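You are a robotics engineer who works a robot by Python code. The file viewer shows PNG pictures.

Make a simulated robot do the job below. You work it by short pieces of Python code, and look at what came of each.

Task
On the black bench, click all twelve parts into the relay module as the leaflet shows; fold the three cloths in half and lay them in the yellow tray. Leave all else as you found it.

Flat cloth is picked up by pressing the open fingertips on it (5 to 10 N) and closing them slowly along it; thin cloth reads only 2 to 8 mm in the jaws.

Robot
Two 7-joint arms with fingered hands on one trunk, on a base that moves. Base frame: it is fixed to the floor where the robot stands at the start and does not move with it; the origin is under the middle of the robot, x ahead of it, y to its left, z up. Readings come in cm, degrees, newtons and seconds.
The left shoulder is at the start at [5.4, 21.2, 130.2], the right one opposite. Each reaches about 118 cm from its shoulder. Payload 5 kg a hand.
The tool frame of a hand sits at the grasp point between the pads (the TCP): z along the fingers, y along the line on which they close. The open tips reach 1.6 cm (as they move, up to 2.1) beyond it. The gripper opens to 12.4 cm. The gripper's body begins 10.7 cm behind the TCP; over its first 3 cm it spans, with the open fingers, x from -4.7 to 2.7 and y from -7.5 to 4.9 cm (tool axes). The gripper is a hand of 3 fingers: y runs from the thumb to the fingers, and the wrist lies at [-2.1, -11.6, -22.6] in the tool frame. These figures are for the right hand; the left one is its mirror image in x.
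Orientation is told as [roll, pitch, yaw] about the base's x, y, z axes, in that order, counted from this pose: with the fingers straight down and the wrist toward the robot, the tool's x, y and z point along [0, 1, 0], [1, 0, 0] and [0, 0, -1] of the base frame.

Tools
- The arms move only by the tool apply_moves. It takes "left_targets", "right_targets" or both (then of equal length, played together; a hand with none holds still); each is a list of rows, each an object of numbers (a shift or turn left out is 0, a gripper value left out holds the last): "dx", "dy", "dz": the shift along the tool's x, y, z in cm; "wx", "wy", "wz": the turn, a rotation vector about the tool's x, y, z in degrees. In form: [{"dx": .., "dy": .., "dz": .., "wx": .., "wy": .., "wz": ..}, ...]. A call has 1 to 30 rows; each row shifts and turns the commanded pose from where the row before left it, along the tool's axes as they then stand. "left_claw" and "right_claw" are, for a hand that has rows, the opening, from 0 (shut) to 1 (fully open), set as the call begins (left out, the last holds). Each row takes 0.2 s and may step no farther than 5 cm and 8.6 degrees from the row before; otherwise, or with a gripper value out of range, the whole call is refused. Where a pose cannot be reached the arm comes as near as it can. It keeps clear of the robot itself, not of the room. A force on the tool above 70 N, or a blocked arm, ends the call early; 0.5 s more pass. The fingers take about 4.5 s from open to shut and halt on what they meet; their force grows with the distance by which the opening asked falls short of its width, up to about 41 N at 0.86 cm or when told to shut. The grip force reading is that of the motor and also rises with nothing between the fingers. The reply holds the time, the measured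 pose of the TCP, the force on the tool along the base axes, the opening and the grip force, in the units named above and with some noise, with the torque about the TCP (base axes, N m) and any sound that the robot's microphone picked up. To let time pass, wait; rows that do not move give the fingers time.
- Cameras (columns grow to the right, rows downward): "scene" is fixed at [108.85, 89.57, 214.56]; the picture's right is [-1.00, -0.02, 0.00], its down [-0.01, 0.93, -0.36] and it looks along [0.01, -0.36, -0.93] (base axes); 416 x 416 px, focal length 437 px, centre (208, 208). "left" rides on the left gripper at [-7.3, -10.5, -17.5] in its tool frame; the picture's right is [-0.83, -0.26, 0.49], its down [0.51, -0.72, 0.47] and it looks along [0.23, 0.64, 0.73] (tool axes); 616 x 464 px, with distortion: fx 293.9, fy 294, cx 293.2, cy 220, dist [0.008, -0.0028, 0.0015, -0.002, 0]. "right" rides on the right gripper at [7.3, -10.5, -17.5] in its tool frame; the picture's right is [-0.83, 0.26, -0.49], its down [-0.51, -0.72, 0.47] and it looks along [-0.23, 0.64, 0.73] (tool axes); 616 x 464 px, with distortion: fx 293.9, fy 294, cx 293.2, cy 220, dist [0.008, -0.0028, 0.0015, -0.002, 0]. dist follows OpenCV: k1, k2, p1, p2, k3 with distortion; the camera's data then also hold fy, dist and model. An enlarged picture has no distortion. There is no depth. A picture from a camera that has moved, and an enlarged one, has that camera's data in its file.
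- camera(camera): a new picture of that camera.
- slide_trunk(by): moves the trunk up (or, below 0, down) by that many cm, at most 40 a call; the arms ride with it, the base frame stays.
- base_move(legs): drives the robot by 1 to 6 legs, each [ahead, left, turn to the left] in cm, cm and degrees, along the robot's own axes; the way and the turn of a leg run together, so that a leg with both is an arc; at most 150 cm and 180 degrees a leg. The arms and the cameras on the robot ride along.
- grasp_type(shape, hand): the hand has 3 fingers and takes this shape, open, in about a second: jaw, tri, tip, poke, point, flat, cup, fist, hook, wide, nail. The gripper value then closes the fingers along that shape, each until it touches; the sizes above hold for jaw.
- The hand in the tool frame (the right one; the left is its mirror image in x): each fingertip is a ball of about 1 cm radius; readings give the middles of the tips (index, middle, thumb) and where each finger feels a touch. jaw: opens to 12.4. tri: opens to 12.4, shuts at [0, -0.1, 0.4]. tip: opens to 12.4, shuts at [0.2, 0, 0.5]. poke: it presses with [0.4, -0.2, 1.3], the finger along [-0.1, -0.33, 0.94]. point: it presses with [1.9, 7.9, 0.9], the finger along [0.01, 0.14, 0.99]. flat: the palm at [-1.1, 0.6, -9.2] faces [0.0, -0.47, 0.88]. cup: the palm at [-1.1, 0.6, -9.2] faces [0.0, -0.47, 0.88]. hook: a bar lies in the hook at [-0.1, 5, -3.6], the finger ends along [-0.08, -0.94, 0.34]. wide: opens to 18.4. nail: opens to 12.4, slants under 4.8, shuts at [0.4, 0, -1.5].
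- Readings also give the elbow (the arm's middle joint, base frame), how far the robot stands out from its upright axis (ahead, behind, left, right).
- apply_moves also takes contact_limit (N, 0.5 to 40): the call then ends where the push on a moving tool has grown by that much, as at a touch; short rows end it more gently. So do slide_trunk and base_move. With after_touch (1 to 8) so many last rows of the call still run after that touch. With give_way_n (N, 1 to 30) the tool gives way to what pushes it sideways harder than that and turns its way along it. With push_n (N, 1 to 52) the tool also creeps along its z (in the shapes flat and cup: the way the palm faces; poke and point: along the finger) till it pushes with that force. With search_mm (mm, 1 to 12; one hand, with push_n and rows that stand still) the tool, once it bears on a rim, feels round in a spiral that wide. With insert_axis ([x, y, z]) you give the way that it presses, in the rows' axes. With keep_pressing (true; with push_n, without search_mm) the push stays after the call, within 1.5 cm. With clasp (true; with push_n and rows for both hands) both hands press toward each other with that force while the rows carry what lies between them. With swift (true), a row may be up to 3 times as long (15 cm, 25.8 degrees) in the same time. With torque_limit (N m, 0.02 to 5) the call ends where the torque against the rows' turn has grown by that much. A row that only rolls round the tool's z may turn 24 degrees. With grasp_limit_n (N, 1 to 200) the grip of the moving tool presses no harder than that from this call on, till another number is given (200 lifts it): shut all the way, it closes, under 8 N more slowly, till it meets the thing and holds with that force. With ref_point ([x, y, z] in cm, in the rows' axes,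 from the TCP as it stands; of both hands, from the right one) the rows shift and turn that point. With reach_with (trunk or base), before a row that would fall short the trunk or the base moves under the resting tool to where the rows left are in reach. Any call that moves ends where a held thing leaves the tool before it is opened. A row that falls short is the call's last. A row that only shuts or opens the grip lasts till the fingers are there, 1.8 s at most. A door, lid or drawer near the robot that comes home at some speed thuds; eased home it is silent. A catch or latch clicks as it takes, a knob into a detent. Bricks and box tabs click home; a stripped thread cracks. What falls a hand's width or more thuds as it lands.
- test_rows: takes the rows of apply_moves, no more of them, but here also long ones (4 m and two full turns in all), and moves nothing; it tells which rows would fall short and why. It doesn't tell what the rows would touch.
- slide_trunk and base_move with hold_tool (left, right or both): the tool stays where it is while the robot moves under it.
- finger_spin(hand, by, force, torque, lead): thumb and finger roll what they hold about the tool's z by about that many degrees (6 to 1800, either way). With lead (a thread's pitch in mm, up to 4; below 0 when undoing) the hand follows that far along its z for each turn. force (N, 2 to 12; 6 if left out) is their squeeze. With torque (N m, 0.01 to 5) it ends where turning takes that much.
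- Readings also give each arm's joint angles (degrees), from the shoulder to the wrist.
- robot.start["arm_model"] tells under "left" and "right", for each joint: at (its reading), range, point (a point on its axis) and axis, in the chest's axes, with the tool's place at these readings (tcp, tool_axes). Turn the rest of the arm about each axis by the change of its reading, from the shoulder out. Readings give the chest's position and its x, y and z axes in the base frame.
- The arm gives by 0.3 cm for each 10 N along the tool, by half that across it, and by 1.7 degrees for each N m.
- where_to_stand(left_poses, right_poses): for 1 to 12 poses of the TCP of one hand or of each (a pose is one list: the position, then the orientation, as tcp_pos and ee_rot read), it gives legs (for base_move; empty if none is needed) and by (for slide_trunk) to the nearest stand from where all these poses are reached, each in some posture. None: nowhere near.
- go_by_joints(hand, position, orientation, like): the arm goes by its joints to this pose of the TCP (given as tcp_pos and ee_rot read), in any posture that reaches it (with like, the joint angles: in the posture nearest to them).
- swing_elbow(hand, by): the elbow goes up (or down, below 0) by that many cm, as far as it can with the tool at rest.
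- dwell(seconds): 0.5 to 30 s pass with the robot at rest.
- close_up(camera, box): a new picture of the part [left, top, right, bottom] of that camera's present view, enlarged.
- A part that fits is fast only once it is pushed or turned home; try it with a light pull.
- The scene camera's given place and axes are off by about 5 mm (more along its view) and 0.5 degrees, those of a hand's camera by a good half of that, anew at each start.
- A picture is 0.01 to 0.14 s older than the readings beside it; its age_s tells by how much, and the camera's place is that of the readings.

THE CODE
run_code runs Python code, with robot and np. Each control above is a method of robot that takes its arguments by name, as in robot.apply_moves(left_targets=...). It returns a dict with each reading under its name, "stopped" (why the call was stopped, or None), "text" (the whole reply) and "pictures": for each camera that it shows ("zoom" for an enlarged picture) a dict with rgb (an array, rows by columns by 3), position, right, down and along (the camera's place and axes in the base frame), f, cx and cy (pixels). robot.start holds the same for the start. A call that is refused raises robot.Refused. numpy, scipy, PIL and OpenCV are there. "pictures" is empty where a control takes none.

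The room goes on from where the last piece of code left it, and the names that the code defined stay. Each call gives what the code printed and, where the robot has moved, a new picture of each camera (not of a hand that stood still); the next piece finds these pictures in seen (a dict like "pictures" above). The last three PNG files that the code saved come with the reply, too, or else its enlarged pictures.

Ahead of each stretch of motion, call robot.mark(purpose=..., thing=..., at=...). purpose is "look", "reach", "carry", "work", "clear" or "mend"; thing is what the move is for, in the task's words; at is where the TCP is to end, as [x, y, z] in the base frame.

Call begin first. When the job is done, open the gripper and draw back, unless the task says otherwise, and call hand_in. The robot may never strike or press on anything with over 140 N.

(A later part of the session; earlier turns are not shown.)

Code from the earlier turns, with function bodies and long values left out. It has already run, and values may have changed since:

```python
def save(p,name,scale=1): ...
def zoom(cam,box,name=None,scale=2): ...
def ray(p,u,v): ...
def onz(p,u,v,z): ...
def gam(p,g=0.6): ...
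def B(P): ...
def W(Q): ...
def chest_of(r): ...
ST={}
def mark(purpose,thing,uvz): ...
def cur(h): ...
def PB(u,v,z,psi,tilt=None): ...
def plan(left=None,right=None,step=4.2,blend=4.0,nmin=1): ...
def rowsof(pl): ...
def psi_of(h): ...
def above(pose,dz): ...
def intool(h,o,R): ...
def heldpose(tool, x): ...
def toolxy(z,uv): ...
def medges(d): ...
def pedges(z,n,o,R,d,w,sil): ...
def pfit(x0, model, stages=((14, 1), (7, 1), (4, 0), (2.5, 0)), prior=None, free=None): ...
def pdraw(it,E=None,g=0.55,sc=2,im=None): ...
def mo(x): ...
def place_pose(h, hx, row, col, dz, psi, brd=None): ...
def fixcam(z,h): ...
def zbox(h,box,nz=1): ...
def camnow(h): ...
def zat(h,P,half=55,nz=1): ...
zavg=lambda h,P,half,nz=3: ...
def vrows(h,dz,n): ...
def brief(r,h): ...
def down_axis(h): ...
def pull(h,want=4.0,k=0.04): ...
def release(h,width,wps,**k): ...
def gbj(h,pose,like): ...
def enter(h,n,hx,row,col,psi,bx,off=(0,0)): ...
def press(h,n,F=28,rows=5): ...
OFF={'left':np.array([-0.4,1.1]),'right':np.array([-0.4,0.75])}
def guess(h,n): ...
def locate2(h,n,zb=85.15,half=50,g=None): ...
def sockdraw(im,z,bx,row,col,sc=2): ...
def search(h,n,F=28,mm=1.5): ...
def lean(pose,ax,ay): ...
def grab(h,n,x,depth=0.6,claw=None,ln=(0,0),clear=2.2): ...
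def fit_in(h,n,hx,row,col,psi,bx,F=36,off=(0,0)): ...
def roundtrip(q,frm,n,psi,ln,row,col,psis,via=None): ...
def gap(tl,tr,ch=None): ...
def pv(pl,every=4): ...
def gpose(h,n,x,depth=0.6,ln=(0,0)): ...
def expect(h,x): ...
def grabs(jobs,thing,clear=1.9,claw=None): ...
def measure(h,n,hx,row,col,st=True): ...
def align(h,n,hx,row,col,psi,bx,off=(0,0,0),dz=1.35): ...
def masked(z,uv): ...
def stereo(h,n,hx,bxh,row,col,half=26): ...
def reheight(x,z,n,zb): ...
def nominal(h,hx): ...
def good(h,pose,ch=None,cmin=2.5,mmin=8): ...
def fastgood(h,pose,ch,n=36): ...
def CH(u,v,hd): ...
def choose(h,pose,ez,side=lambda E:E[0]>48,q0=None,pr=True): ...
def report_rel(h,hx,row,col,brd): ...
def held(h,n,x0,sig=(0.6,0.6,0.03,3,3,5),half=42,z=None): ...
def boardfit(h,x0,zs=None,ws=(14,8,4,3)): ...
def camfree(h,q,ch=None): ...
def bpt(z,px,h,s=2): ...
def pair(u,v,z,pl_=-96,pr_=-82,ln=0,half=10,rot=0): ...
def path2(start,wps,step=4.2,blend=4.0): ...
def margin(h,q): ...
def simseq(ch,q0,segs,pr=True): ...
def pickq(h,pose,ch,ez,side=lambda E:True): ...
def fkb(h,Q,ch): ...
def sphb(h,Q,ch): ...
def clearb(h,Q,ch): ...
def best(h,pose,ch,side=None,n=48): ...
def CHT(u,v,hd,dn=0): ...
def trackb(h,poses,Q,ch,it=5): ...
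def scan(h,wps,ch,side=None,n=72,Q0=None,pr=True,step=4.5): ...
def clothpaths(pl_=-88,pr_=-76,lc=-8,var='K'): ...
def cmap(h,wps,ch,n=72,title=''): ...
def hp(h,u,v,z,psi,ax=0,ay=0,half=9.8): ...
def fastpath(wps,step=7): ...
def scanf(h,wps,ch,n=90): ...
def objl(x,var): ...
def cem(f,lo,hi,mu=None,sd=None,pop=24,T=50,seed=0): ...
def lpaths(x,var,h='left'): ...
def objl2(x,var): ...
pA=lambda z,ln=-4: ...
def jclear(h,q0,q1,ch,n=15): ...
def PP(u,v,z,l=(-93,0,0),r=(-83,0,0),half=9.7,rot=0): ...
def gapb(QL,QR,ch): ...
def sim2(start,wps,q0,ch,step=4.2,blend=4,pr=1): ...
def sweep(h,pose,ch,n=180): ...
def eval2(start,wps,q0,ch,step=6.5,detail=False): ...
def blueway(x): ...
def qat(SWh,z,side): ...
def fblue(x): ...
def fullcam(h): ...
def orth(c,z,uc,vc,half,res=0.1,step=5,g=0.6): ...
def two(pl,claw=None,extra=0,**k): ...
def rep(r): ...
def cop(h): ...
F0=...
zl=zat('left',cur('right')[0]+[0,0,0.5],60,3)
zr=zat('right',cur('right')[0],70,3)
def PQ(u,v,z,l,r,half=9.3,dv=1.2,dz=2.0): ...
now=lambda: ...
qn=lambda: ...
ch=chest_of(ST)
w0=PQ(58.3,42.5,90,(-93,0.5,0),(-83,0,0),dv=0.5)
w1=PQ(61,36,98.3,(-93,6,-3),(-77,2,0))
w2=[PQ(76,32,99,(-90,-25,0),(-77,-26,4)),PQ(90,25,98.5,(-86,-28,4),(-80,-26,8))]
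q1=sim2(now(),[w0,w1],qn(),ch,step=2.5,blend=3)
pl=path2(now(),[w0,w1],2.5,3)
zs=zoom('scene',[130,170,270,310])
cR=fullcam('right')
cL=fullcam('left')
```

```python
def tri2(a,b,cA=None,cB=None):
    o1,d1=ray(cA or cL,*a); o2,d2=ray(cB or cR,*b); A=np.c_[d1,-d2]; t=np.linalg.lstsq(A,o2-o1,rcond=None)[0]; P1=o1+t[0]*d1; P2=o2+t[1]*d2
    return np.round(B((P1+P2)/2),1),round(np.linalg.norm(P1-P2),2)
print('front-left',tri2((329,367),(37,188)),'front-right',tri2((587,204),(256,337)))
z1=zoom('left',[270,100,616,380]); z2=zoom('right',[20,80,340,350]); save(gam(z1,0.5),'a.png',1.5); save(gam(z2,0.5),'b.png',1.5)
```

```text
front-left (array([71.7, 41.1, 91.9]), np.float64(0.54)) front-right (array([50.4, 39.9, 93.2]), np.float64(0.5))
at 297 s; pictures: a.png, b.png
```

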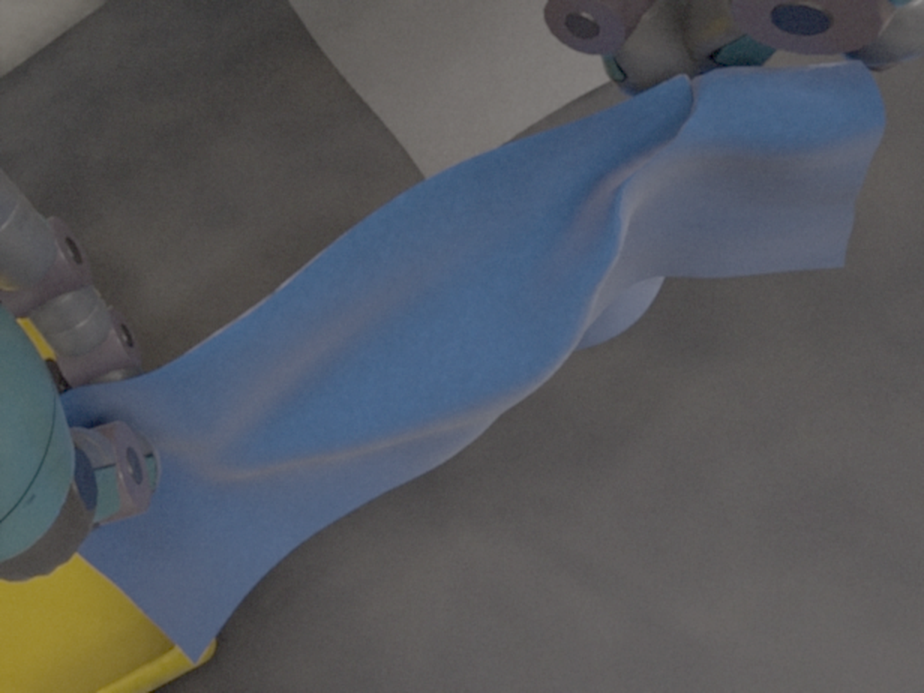

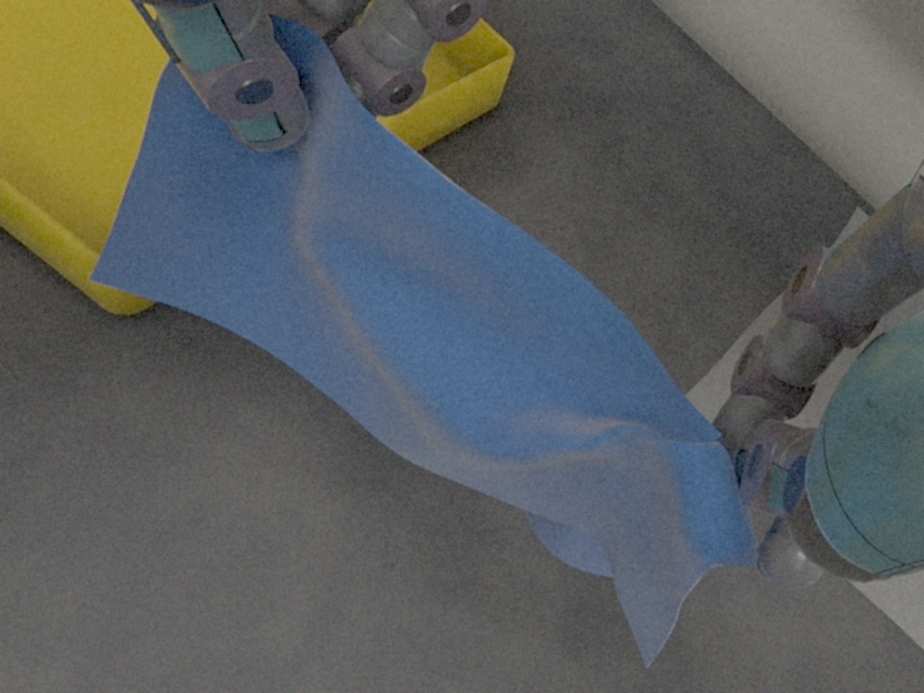

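```python
w2=[PQ(76,32,98.7,(-90,-22,0),(-77,-24,4),dv=1.5),PQ(89.6,23.5,98,(-86,-28,4),(-80,-28,8),dv=1.8,dz=1.2),PQ(89.6,22.2,95.3,(-86,-28,4),(-80,-28,8),dv=1.8,dz=1.0)]
w3=[PQ(89.6,23.8,93,(-86,-27,4),(-80,-27,7),dv=1.9,dz=1.0),PQ(89.6,27.8,90.8,(-87,-24,2),(-81,-24,4),dv=2.2,dz=0.8),PQ(89.6,31.5,88,(-88,-20,1),(-82,-18,2),dv=2.4,dz=0.4)]
q2=sim2(now(),w2,qn(),ch,step=3.6); q3=sim2(w2[-1],w3,q2,ch,step=1.5,blend=1.5)
pl=path2(now(),w2,3.6,4); print(robot.test_rows(**rowsof(pl))['text'].split('\n')[0])
```

```text
left  clear 6.3 ('elbow', 'lampH') @9/12 marg 32 j4 @11 q4 34..92 end [ 63  18 -16  34  78 -43 -68] [ 66  73 115]
  right clear 5.2 ('fore', 'shelf') @4/12 marg 10 j6 @0 q4 59..112 end [ 77  -2 -94  59   7 -81 108] [ 29  38 121]
  gap (np.float64(3.1), 'fore', 'cam', 11)
  left  clear 5.6 ('elbow', 'lampH') @10/11 marg 32 j4 @0 q4 34..39 end [ 56  24 -18  39  78 -50 -65] [ 67  79 111]
  right clear 6.3 ('palm', 'tray') @10/11 marg 13 j2 @10 q4 53..59 end [ 72 -10 -92  53  13 -86 105] [ 33  44 118]
  gap (np.float64(2.3), 'fore', 'cam', 10)
every row is in reach
at 297 s; pictures: scene
```

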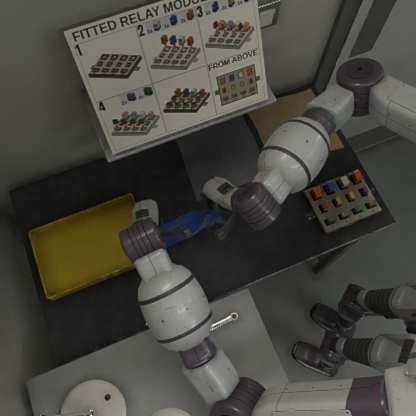

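```python
mark('carry','blue cloth',B(w3[-1]['left'][0]))
r=two(pl)
zs=zoom('scene',[20,170,170,320]); save(gam(zs),'c.png',2)
cR=fullcam('right'); cL=fullcam('left'); save(np.hstack([gam(cL),gam(cR)]),'a.png',1.2)
```

```text
t 299.8 stopped None []
  left  [99.   22.26 95.12] F [-0.5, 0.7, -0.5] T [-0.12, -0.06, 0.04] w 0.45 g 17.9 el [ 66.  73. 115.] [ 63  18 -16  33  78 -43 -68] (4.6, 'elbow', 'lampH')
        tips [[-0.92, 1.16, 0.39], [1.47, 0.48, 0.38], [-0.26, -0.68, 0.09]] touch None
  right [80.29 24.05 96.25] F [0.1, -0.3, -0.1] T [0.02, 0.0, 0.03] w 0.54 g 0.1 el [ 29.  38. 121.] [ 77  -2 -94  59   7 -81 108] (9.6, 'palm', 'shelf')
        tips [[0.9, 2.13, 0.45], [-1.54, -0.18, -0.02], [0.09, 1.0, -0.48]] touch None
at 300 s; pictures: scene, right, left, c.png, a.png
```

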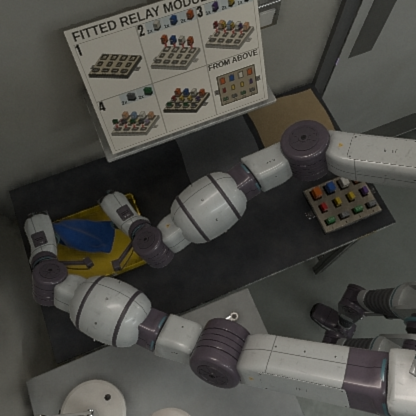

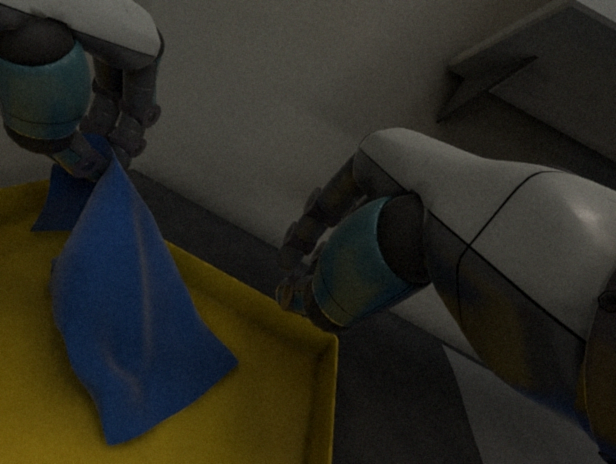

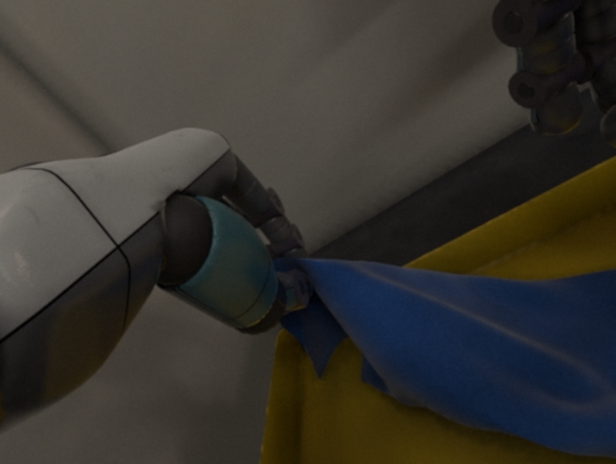

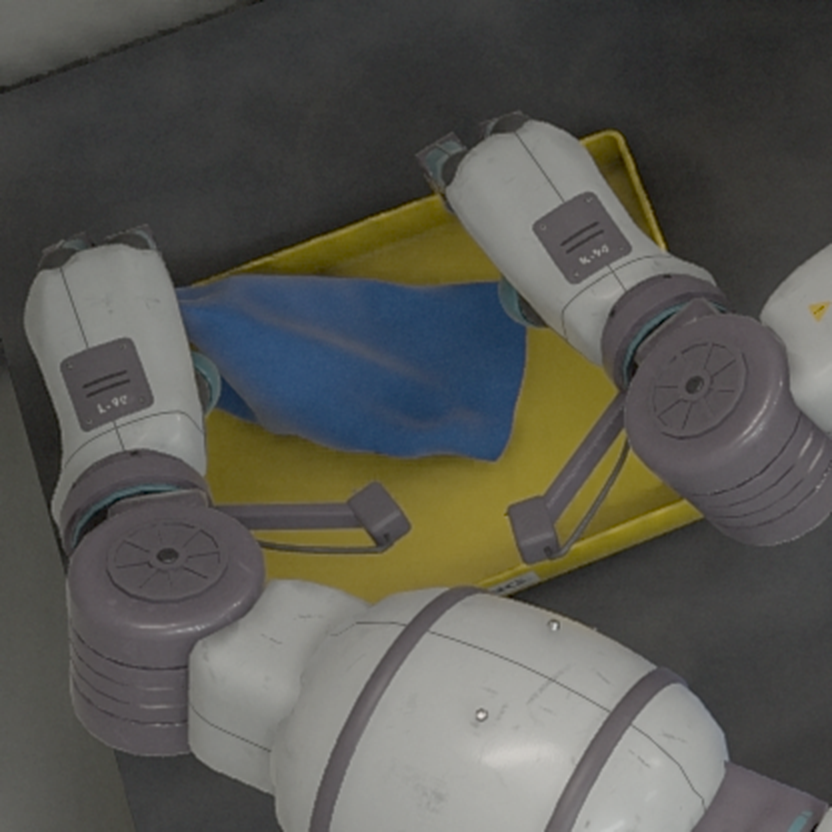

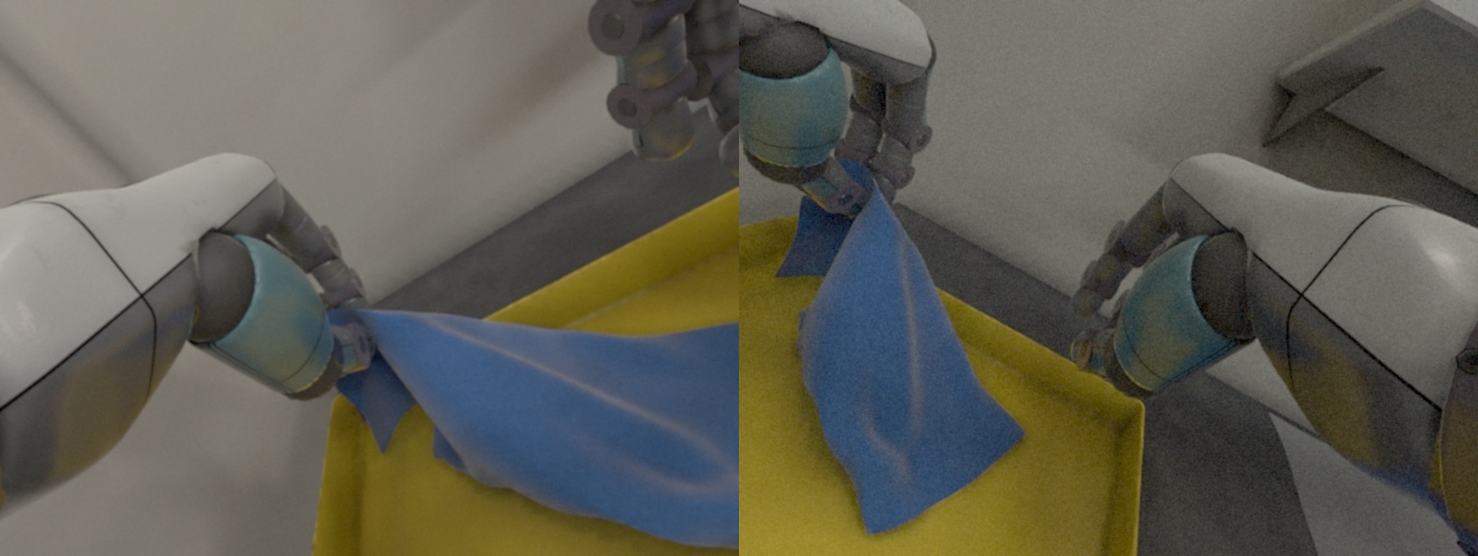

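```python
z2=zoom('right',[10,110,330,464]); save(gam(z2,0.45),'a.png',1.6)
z1=zoom('left',[260,220,616,464]); save(gam(z1,0.45),'b.png',1.5)
zs=zoom('scene',[45,205,125,265]); save(gam(zs,0.6),'c.png',2.4)
for px in ((238,365),(108,444)): print(np.round(B(onz(cR,*px,85.8)),1))
```

```text
[80.8 23.6 85.8]
[85.7 32.5 85.8]
at 301 s; pictures: a.png, b.png, c.png
```

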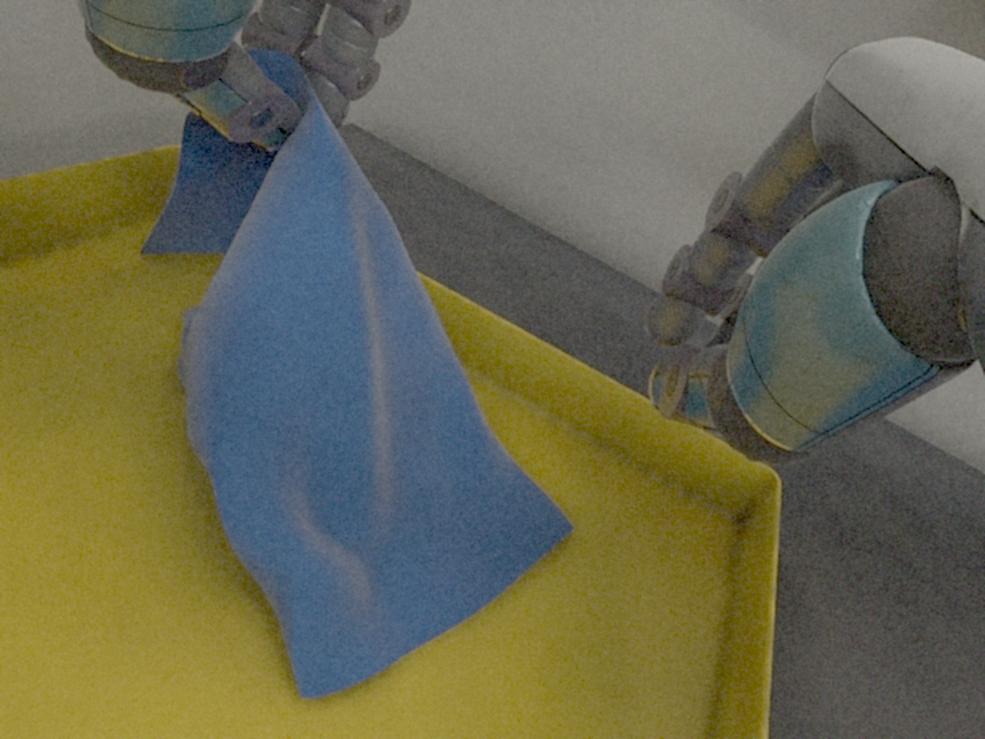

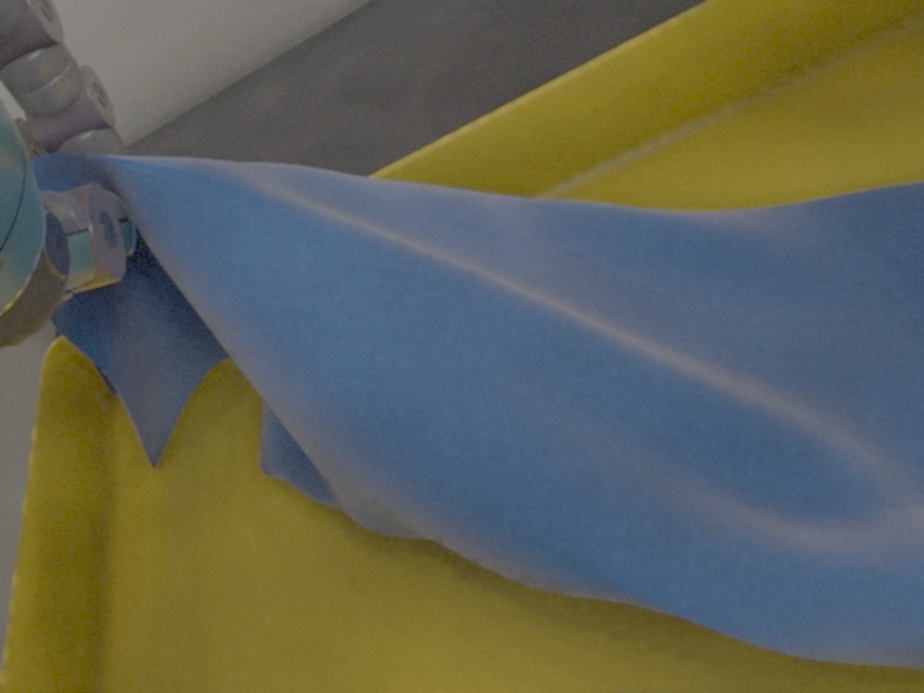

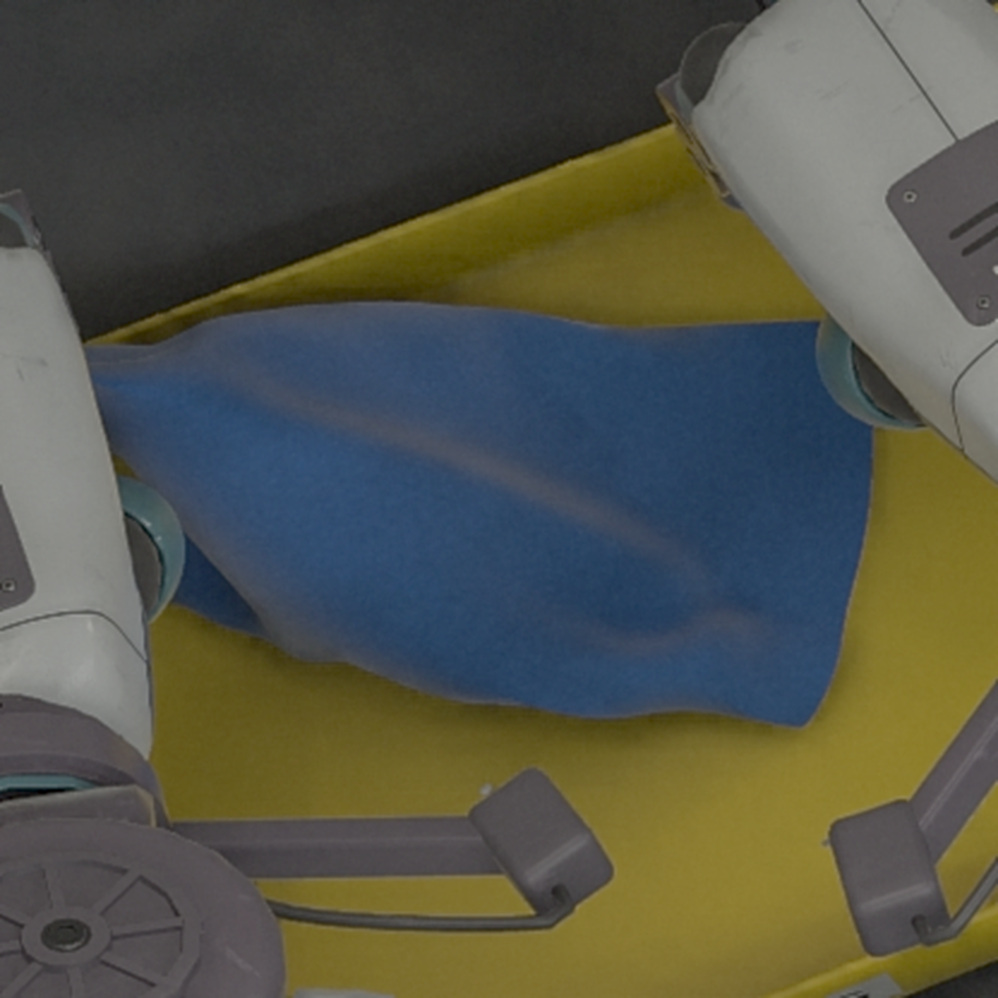

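```python
def tri3(obs):
    A=np.zeros((3,3));b=np.zeros(3);rs=[]
    for p,u,v,off in obs:
        o,d=ray(p,u,v); o=o+W([off[0],off[1],0])-W([0,0,0]); M=np.eye(3)-np.outer(d,d);A+=M;b+=M@o;rs.append((o,M))
    X=np.linalg.solve(A,b); return np.round(B(X),1),np.round([np.linalg.norm(M@(X-o)) for o,M in rs],2)
print(z2['rgb'].shape, zs['rgb'].shape)
print('fold end',tri3([(z2,305/1.6,697/1.6,(0,0)),(zs,805/2.4,725/2.4,OFF['right'])]))
print('tuck',tri2((362,377),(51,262)),'front-left corner',tri2((320,377),(30,231)))
save(np.hstack([orth(cR,86,90,29,17,0.055),orth(dict(zoom('scene',[20,170,170,320])),86,90.4,28.25,17,0.055)]),'a.png')
```

```text
(462, 616, 3) (416, 416, 3)
fold end (array([85.1, 34.1, 89.4]), array([0.05, 0.05]))
tuck (array([98.4, 24.9, 87. ]), np.float64(0.53)) front-left corner (array([101.2,  24.4,  88.2]), np.float64(0.76))
at 301 s; pictures: a.png
```

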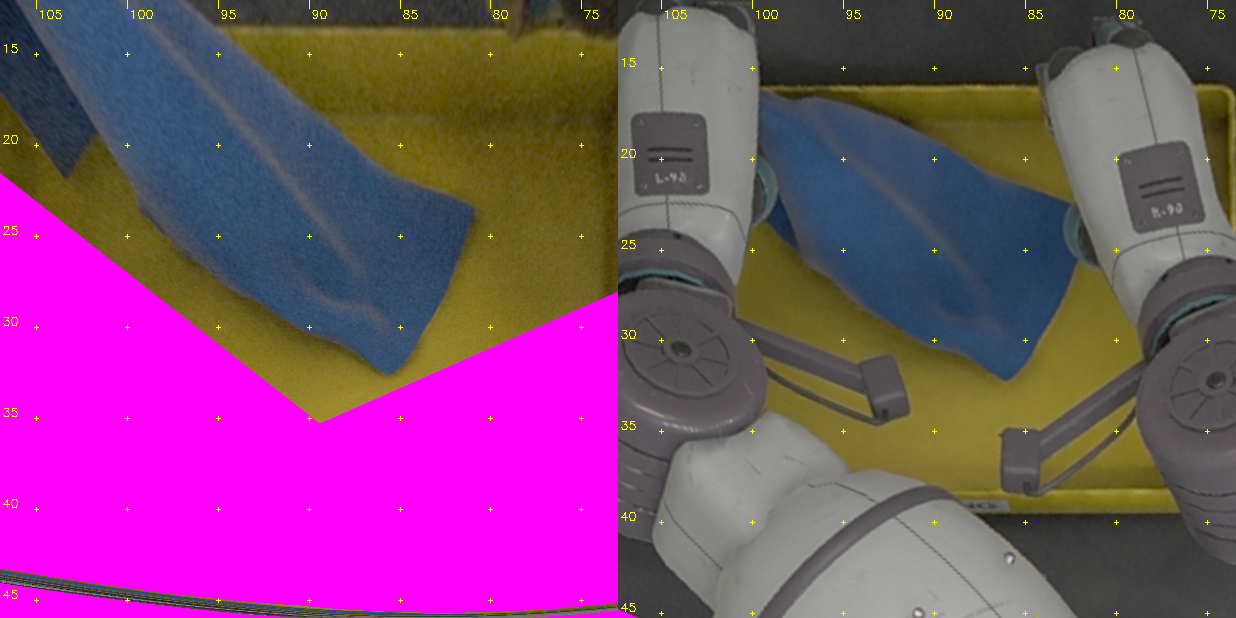

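```python
ch=chest_of(ST)
wa={'left':lean(PB(100,26,93.6,-86),-28,4),'right':lean(PB(80.5,27,95,-82),-18,5)}
wb={'left':lean(PB(102.3,32,92.5,-87),-28,3),'right':lean(PB(84,30.5,93,-88),-3,0)}
q1=sim2(now(),[wa,wb],qn(),ch,step=1.2,blend=2)
for ps_ in (-88,-98,-108):
    wc={'left':wb['left'],'right':lean(PB(87,31,86.8,ps_),0,0)}; print(ps_); sim2(wb,[wc],q1,ch)
pl=path2(now(),[wa,wb],1.2,2); print(len(pl['left']),robot.test_rows(**rowsof(pl))['text'].split('\n')[0])
```

```text
left  clear 4.5 ('elbow', 'lampH') @14/15 marg 31 j4 @0 q4 33..40 end [ 56  25 -12  40  83 -49 -71] [ 68  80 111]
  right clear 9.8 ('palm', 'shelf') @0/15 marg 4 j2 @14 q4 29..59 end [ 77 -19 -82  29  27 -79  92] [ 38  49 123]
  gap (np.float64(3.2), 'fore', 'cam', 0)
-88
  left  clear 4.5 ('elbow', 'lampH') @1/2 marg 38 j4 @1 q4 40..40 end [ 56  25 -12  40  83 -49 -71] [ 68  80 111]
  right clear 5.8 ('palm', 'tray') @1/2 marg -9 j2 @1 q4 1..18 end [ 76 -32 -81   1  29 -65  86] [ 42  59 124]
  gap (np.float64(2.5), 'cam', 'cam', 1)
-98
  left  clear 4.5 ('elbow', 'lampH') @1/2 marg 38 j4 @1 q4 40..40 end [ 56  25 -12  40  83 -49 -71] [ 68  80 111]
  right clear 6.6 ('palm', 'tray') @1/2 marg -12 j2 @1 q4 -3..14 end [ 76 -35 -80  -3  27 -69  93] [ 43  61 125]
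  gap (np.float64(3.3), 'cam', 'cam', 1)
-108
  left  clear 4.5 ('elbow', 'lampH') @3/4 marg 38 j4 @2 q4 40..40 end [ 56  25 -12  40  83 -49 -71] [ 68  80 111]
  right clear 7.1 ('palm', 'tray') @3/4 marg -17 j2 @3 q4 -13..34 end [ 78 -40 -78 -13  28 -70  99] [ 44  65 127]
  gap (np.float64(4.6), 'cam', 'cam', 1)
15 every row is in reach
at 301 s; pictures: scene
```

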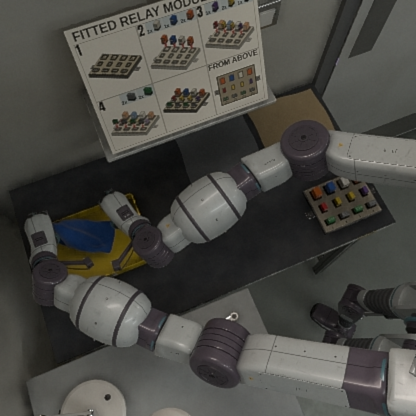

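```python
wl=[lean(PB(99.6,24,92.8,-86),-28,4),lean(PB(100.4,28,90.8,-87),-25,3),lean(PB(101,31.6,88,-88),-22,2)]
wr=[lean(PB(76,27,97.5,-80),-26,6),lean(PB(63,31,97,-80),-20,2)]
pl=plan(left=wl,right=wr,step=1.6,blend=1.5); pv(pl,every=5)
```

```text
left 14 rows; worst (3.3, 'elbow', 'lampH')
    [99.1 22.5 94.9] [ 63  18 -16  33  78 -43 -69] el [ 66  73 115] err 0.0 (4.7, 'elbow', 'lampH')
    [100.   25.9  91.9] [ 61  20 -15  33  80 -45 -71] el [ 67  75 113] err 0.0 (4.2, 'elbow', 'lampH')
    [100.7  30.   89.2] [ 59  22 -15  33  80 -48 -71] el [ 67  77 113] err 0.0 (3.5, 'elbow', 'lampH')
    [101.   31.6  88. ] [ 59  23 -15  33  80 -49 -72] el [ 68  78 113] err 0.0 (3.3, 'elbow', 'lampH')
right 14 rows; worst (5.0, 'fore', 'shelf')
    [79.9 24.3 96.4] [ 77  -2 -93  61   7 -82 108] el [ 29  38 121] err 0.0 (9.4, 'elbow', 'shelf')
    [73.5 27.8 97.4] [ 77   5 -93  77  10 -92 107] el [ 25  34 121] err 0.0 (6.5, 'elbow', 'shelf')
    [66.  30.1 97.1] [ 76  13 -93  90  12 -99 107] el [ 19  31 120] err 0.0 (5.1, 'fore', 'shelf')
    [63. 31. 97.] [  75   15  -92   95   14 -102  107] el [ 17  30 120] err 0.0 (5.1, 'fore', 'shelf')
gap 3.2
every row is in reach
at 301 s; pictures: scene
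```

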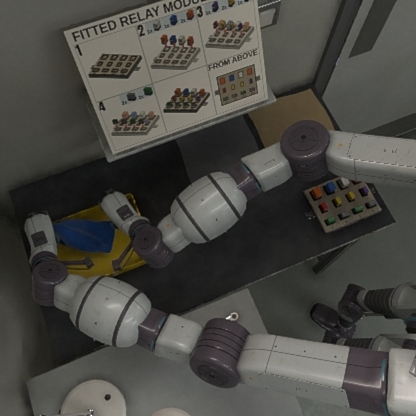

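```python
mark('carry','blue cloth',B(wl[-1][0]))
r=robot.apply_moves(**rowsof(pl),right_claw=7.5/12.4); rep(r)
zs=zoom('scene',[20,170,170,320]); save(gam(zs),'c.png',2)
cR=fullcam('right'); cL=fullcam('left'); z2=zat('right',W([92,29,86]),75,2); save(gam(z2,0.45),'a.png',1.5)
```

```text
t 304.7 stopped None []
  left  [101.05  31.74  88.1 ] F [-0.4, 0.4, -0.3] T [-0.09, -0.06, 0.05] w 0.45 g 18.3 el [ 68.  78. 113.] [ 58  23 -15  33  80 -50 -72] (3.4, 'elbow', 'lampH')
        tips [[-0.92, 1.16, 0.39], [1.47, 0.48, 0.38], [-0.26, -0.68, 0.09]] touch None
  right [63.02 30.96 97.  ] F [0.3, -0.2, 0.0] T [0.02, 0.02, -0.01] w 7.49 g 0.0 el [ 17.  30. 120.] [  75   15  -92   95   13 -102  107] (5.1, 'fore', 'shelf')
        tips [[0.78, 4.68, 0.5], [-1.59, 4.64, 0.52], [-0.08, -4.78, 0.4]] touch None
at 305 s; pictures: scene, right, left, c.png, a.png
```

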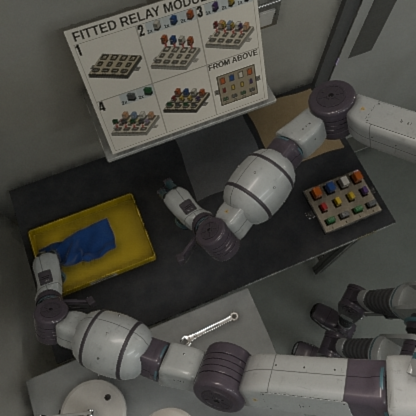

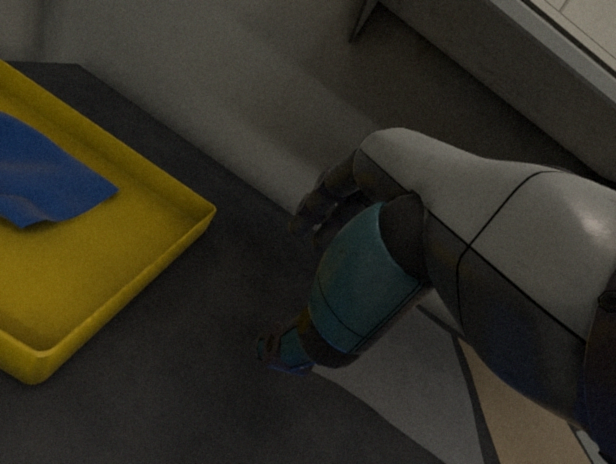

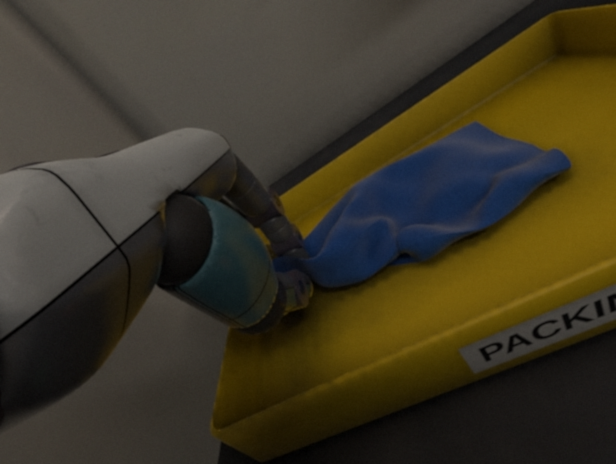

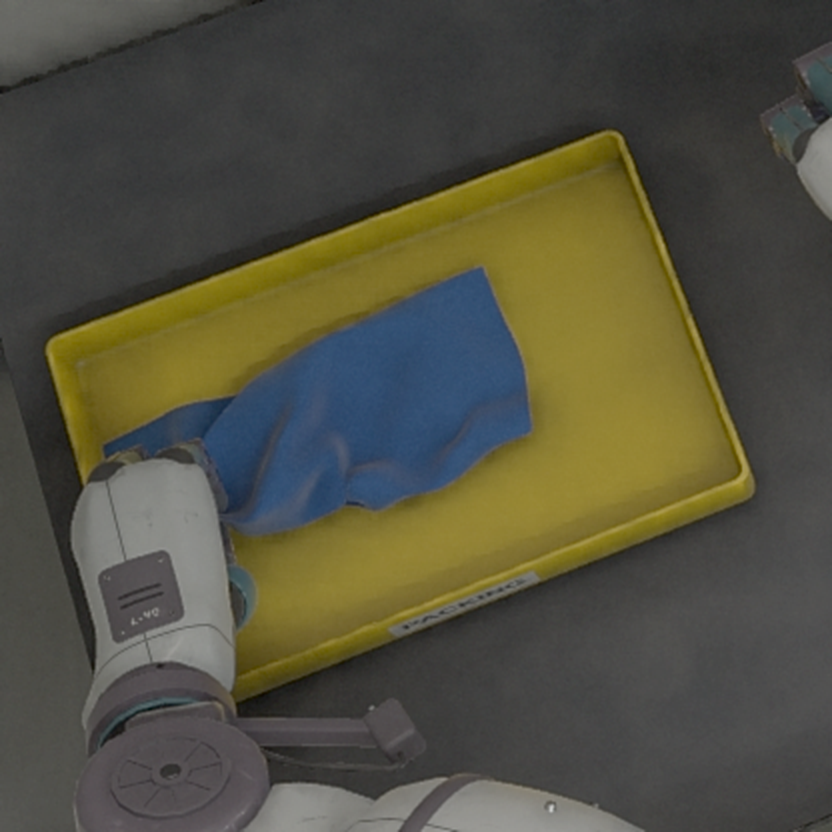

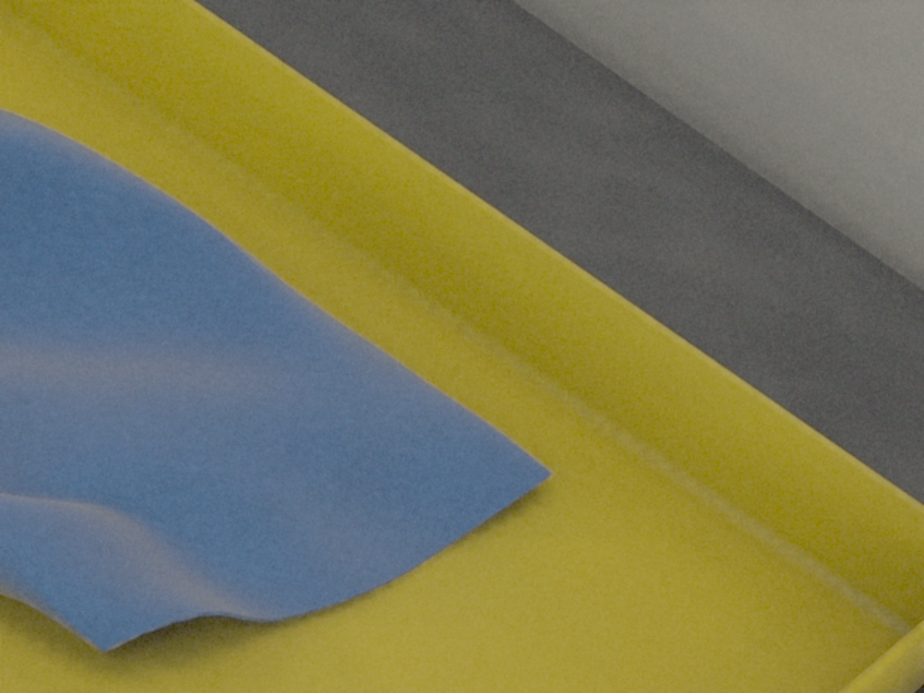

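```python
z1=zoom('left',[300,100,590,320]); save(gam(z1,0.45),'a.png',1.7)
z2=zoom('right',[0,150,130,250]); save(gam(z2,0.4),'b.png',1.5)
zs=zoom('scene',[35,205,125,285]); save(gam(zs,0.6),'c.png',2.4)
```

```text
at 305 s; pictures: a.png, b.png, c.png
```

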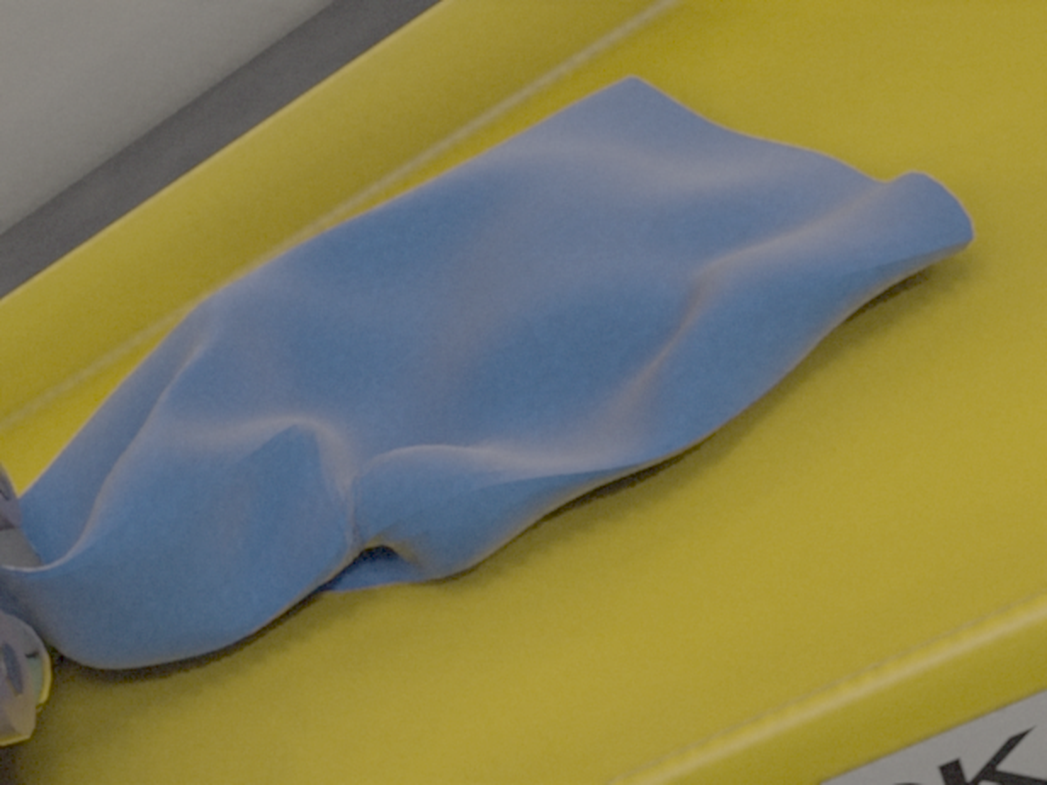

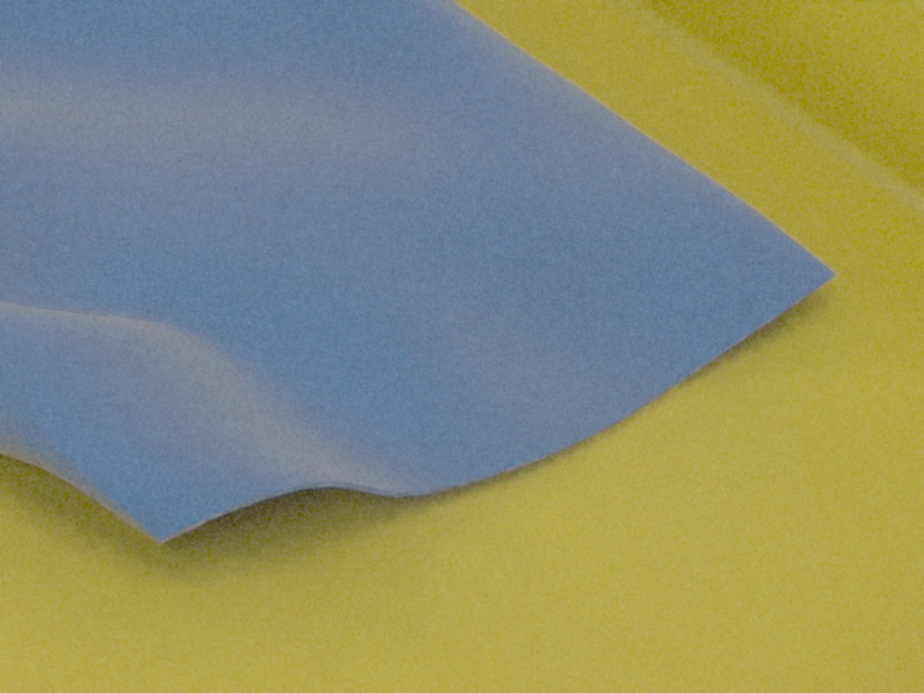

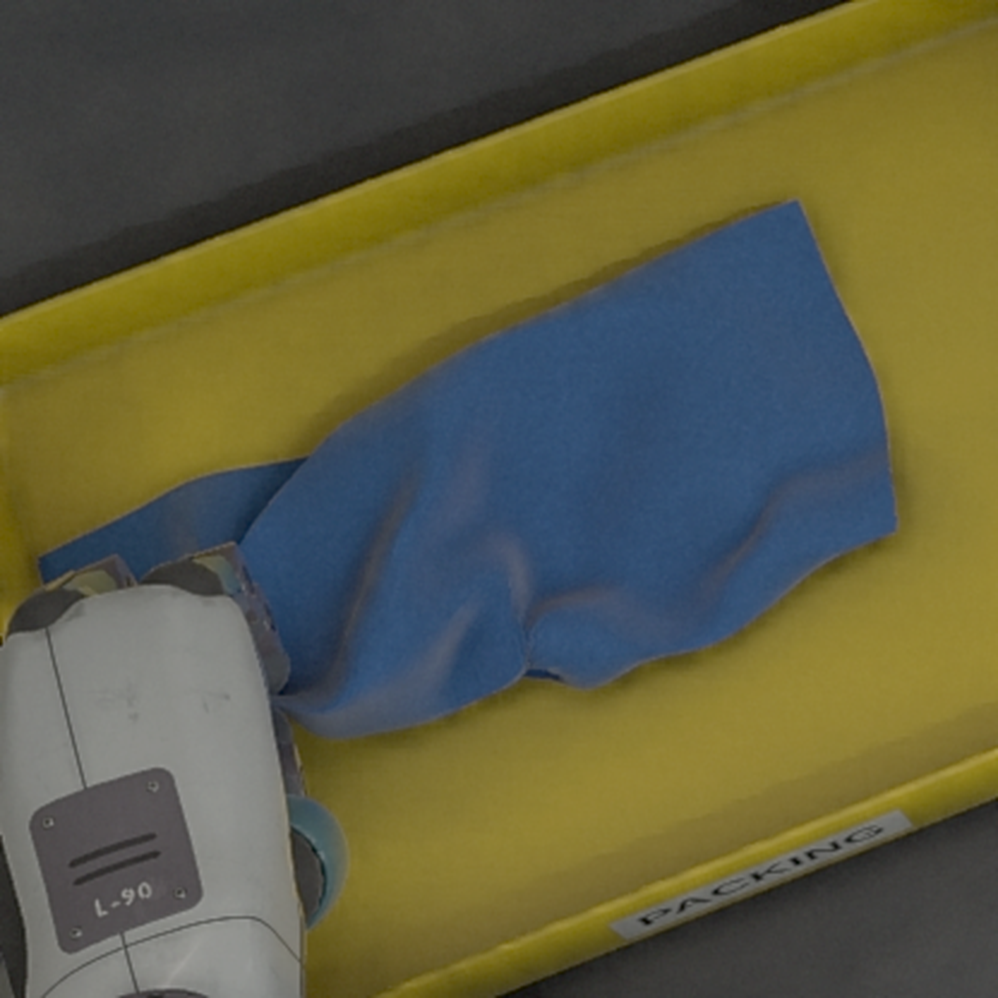

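```python
dLR=OFF['right']-OFF['left']
print('sharp',tri3([(z1,972/1.7,237/1.7,dLR),(z2,162/1.5,543/1.5,(0,0)),(zs,897/2.4,530/2.4,OFF['right'])]))
print('top corner',tri3([(z1,633/1.7,76/1.7,dLR),(z2,836/1.5,273/1.5,(0,0)),(zs,799/2.4,200/2.4,OFF['right'])]))
print('notch',tri3([(z1,360/1.7,550/1.7,dLR),(zs,528/2.4,668/2.4,OFF['right'])]))
for px in ((800,585),(700,648),(590,688)): print('bend',np.round(B(onz(zs,px[0]/2.4,px[1]/2.4,86.5))+np.r_[OFF['right'],0],1))
ch=chest_of(ST); q0=qn()
for ps_,ax,ay in ((-88,0,20),(-80,0,20),(-88,0,25),(-80,-8,25),(-75,0,15),(-70,0,12)):
    wc={'left':cur('left'),'right':lean(PB(88,31,86.9,ps_),ax,ay)}; print(ps_,ax,ay,np.round(B(wc['right'][0]+wc['right'][1]@np.array([-2.1,-11.6,-22.6])),1)); sim2(now(),[{'left':cur('left'),'right':above(wc['right'],6)},wc],q0,ch)
```

```text
sharp (array([83.3, 32.1, 86.2]), array([0.18, 0.27, 0.09]))
top corner (array([82.8, 21.9, 86.2]), array([0.26, 0.35, 0.1 ]))
notch (array([93.7, 32.1, 86.1]), array([0.06, 0.06]))
bend [86.1 32.8 86.5]
bend [89.2 33.4 86.5]
bend [92.3 33.3 86.5]
-88 0 20 [ 77.9  42.3 107.4]
  left  clear 4.9 ('elbow', 'lampH') @0/10 marg 31 j4 @0 q4 33..33 end [ 58  23 -15  33  80 -50 -72] [ 68  78 113]
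  right clear 4.5 ('palm', 'tray') @9/10 marg 8 j2 @9 q4 33..93 end [ 71 -15 -80  33  21 -62 107] [ 35  48 118]
  gap (np.float64(4.9), 'cam', 'cam', 9)
-80 0 20 [ 76.4  40.7 107.4]
  left  clear 4.9 ('elbow', 'lampH') @0/10 marg 31 j4 @0 q4 33..33 end [ 58  23 -15  33  80 -50 -72] [ 68  78 113]
  right clear 4.5 ('palm', 'tray') @9/10 marg 11 j2 @9 q4 38..94 end [ 71 -12 -81  38  24 -58 100] [ 34  45 118]
  gap (np.float64(5.7), 'cam', 'cam', 9)
-88 0 25 [ 76.1  42.2 106.5]
  left  clear 4.9 ('elbow', 'lampH') @0/10 marg 31 j4 @0 q4 33..33 end [ 58  23 -15  33  80 -50 -72] [ 68  78 113]
  right clear 4.1 ('palm', 'tray') @9/10 marg 12 j2 @9 q4 40..94 end [ 70 -11 -80  40  19 -60 112] [ 33  46 117]
  gap (np.float64(5.8), 'cam', 'cam', 9)
-80 -8 25 [ 74.6  43.3 104.7]
  left  clear 4.9 ('elbow', 'lampH') @0/10 marg 31 j4 @0 q4 33..33 end [ 58  23 -15  33  80 -50 -72] [ 68  78 113]
  right clear 4.0 ('palm', 'tray') @9/10 marg 14 j2 @9 q4 44..94 end [ 69  -9 -85  44  13 -58 113] [ 32  44 116]
  gap (np.float64(4.9), 'cam', 'cam', 9)
-75 0 15 [ 77.4  40.2 108.2]
  left  clear 4.9 ('elbow', 'lampH') @0/10 marg 31 j4 @0 q4 33..33 end [ 58  23 -15  33  80 -50 -72] [ 68  78 113]
  right clear 4.9 ('palm', 'tray') @9/10 marg 9 j2 @9 q4 34..93 end [ 72 -14 -82  34  28 -57  91] [ 35  46 119]
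  gap (np.float64(5.1), 'cam', 'cam', 9)
-70 0 12 [ 77.7  39.6 108.6]
  left  clear 4.9 ('elbow', 'lampH') @0/10 marg 31 j4 @0 q4 33..33 end [ 58  23 -15  33  80 -50 -72] [ 68  78 113]
  right clear 5.0 ('palm', 'tray') @9/10 marg 9 j2 @9 q4 31..94 end [ 73 -14 -82  31  31 -55  84] [ 35  47 120]
  gap (np.float64(4.8), 'cam', 'cam', 9)
at 305 s; pictures: none, as the robot has not moved
```

```python
def tilt(pose,ax,ay): return lean(lean(pose,0,ay),ax,0)
gr=tilt(PB(86.7,27.5,87.7,-78),-1.4,12.5)
for nm,pt in (('middle',(-1.6,4.2,0.5)),('index',(0.8,4.2,0.5)),('thumb',(0,-4.3,0.4))): print(nm,np.round(B(gr[0]+gr[1]@np.array(pt)),2))
wr=[tilt(PB(80,28.5,95.5,-78),-8,10),above(gr,3.5),gr]
sim2(now(),[{'left':cur('left'),'right':w} for w in wr],qn(),ch)
pl=plan(right=wr,step=3.0,blend=2.5); print(len(pl['right']),robot.test_rows(**rowsof(pl))['text'].split('\n')[0])
for p in pl['right']: print(np.round(B(p[0]),1),np.round(B(p[0]+p[1]@np.array([0,-4.8,1.4])),1))
```

```text
middle [86.13 23.07 86.97]
index [88.42 23.56 87.49]
thumb [85.92 31.72 87.21]
  left  clear 4.9 ('elbow', 'lampH') @0/9 marg 31 j4 @0 q4 33..33 end [ 58  23 -15  33  80 -50 -72] [ 68  78 113]
  right clear 5.0 ('fore', 'shelf') @1/9 marg 9 j2 @8 q4 30..93 end [ 74 -14 -82  30  28 -59  91] [ 35  46 120]
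  gap (np.float64(7.3), 'cam', 'cam', 8)
12 every row is in reach
[64.  30.8 96.9] [63.3 34.8 94. ]
[65.8 30.6 96.8] [65.2 34.6 93.9]
[68.6 30.2 96.5] [68.  34.3 93.8]
[71.4 29.7 96.3] [70.8 34.  93.8]
[74.2 29.3 96. ] [73.6 33.7 93.7]
[77.  28.9 95.8] [76.4 33.4 93.6]
[79.7 28.5 95.3] [79.1 33.1 93.3]
[82.2 28.2 94.1] [81.6 32.8 92.2]
[84.6 27.8 92.6] [83.9 32.5 90.9]
[86.4 27.5 90.5] [85.7 32.3 89. ]
[86.7 27.5 88.6] [86.  32.2 87.2]
[86.7 27.5 87.7] [86.  32.2 86.2]
at 305 s; pictures: scene
```

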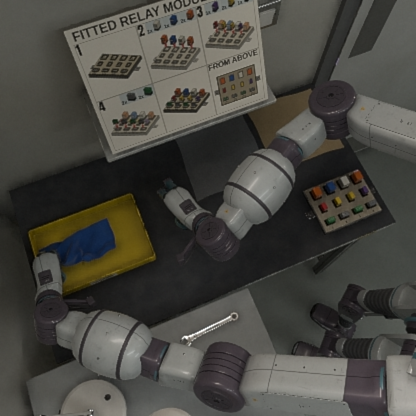

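```python
gr=above(gr,0.15); pl=plan(right=[wr[0],above(gr,3.5),gr],step=3.0,blend=2.5)
mark('mend','blue cloth',B(gr[0])-[0,0,0.7])
r=robot.apply_moves(**rowsof(pl),right_claw=6.4/12.4); rep(r)
F0['right']=(np.array(ST['right_ft_force']),np.array(ST['right_ft_torque']))
if not r['stopped']:
    r=robot.apply_moves(right_targets=[{}]*4,push_n=7); rep(r); print(cop('right'))
zl=zat('left',cur('right')[0],70,2); zr=zat('right',cur('right')[0],100,2); save(np.hstack([gam(zl,0.45),gam(zr,0.45)]),'a.png',1.2)
```

```text
t 307.6 stopped None []
  left  [101.06  31.71  88.09] F [-0.6, 0.3, -0.5] T [-0.09, -0.09, 0.08] w 0.45 g 18.4 el [ 68.  78. 113.] [ 58  23 -15  33  80 -50 -72] (3.4, 'elbow', 'lampH')
        tips [[-0.92, 1.16, 0.39], [1.47, 0.48, 0.38], [-0.26, -0.68, 0.09]] touch None
  right [86.64 27.45 87.83] F [0.3, -0.2, 0.1] T [0.02, 0.03, 0.01] w 6.37 g 0.1 el [ 35.  46. 120.] [ 73 -14 -80  31  26 -59  90] (5.9, 'palm', 'tray')
        tips [[0.77, 4.15, 0.57], [-1.6, 4.13, 0.5], [-0.04, -4.14, 0.43]] touch None
t 309.0 stopped None []
  left  [100.97  31.75  87.99] F [-0.4, 0.5, -0.6] T [-0.12, -0.07, 0.04] w 0.45 g 17.9 el [ 68.  78. 113.] [ 58  23 -15  33  80 -50 -72] (3.5, 'elbow', 'lampH')
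        tips [[-0.92, 1.16, 0.39], [1.47, 0.48, 0.38], [-0.26, -0.68, 0.09]] touch None
  right [86.8  27.5  87.32] F [-0.3, -1.7, 7.7] T [-0.23, 0.0, -0.02] w 6.4 g 0.0 el [ 36.  47. 120.] [ 73 -15 -80  28  26 -58  90] (5.4, 'palm', 'tray')
        tips [[0.77, 4.15, 0.57], [-1.59, 4.18, 0.44], [-0.04, -4.14, 0.43]] touch [None, [-2.14, 3.91, 1.52], [-0.75, -4.59, 1.54]]
[-1.62  2.68  7.68]
at 309 s; pictures: scene, right, a.png
```

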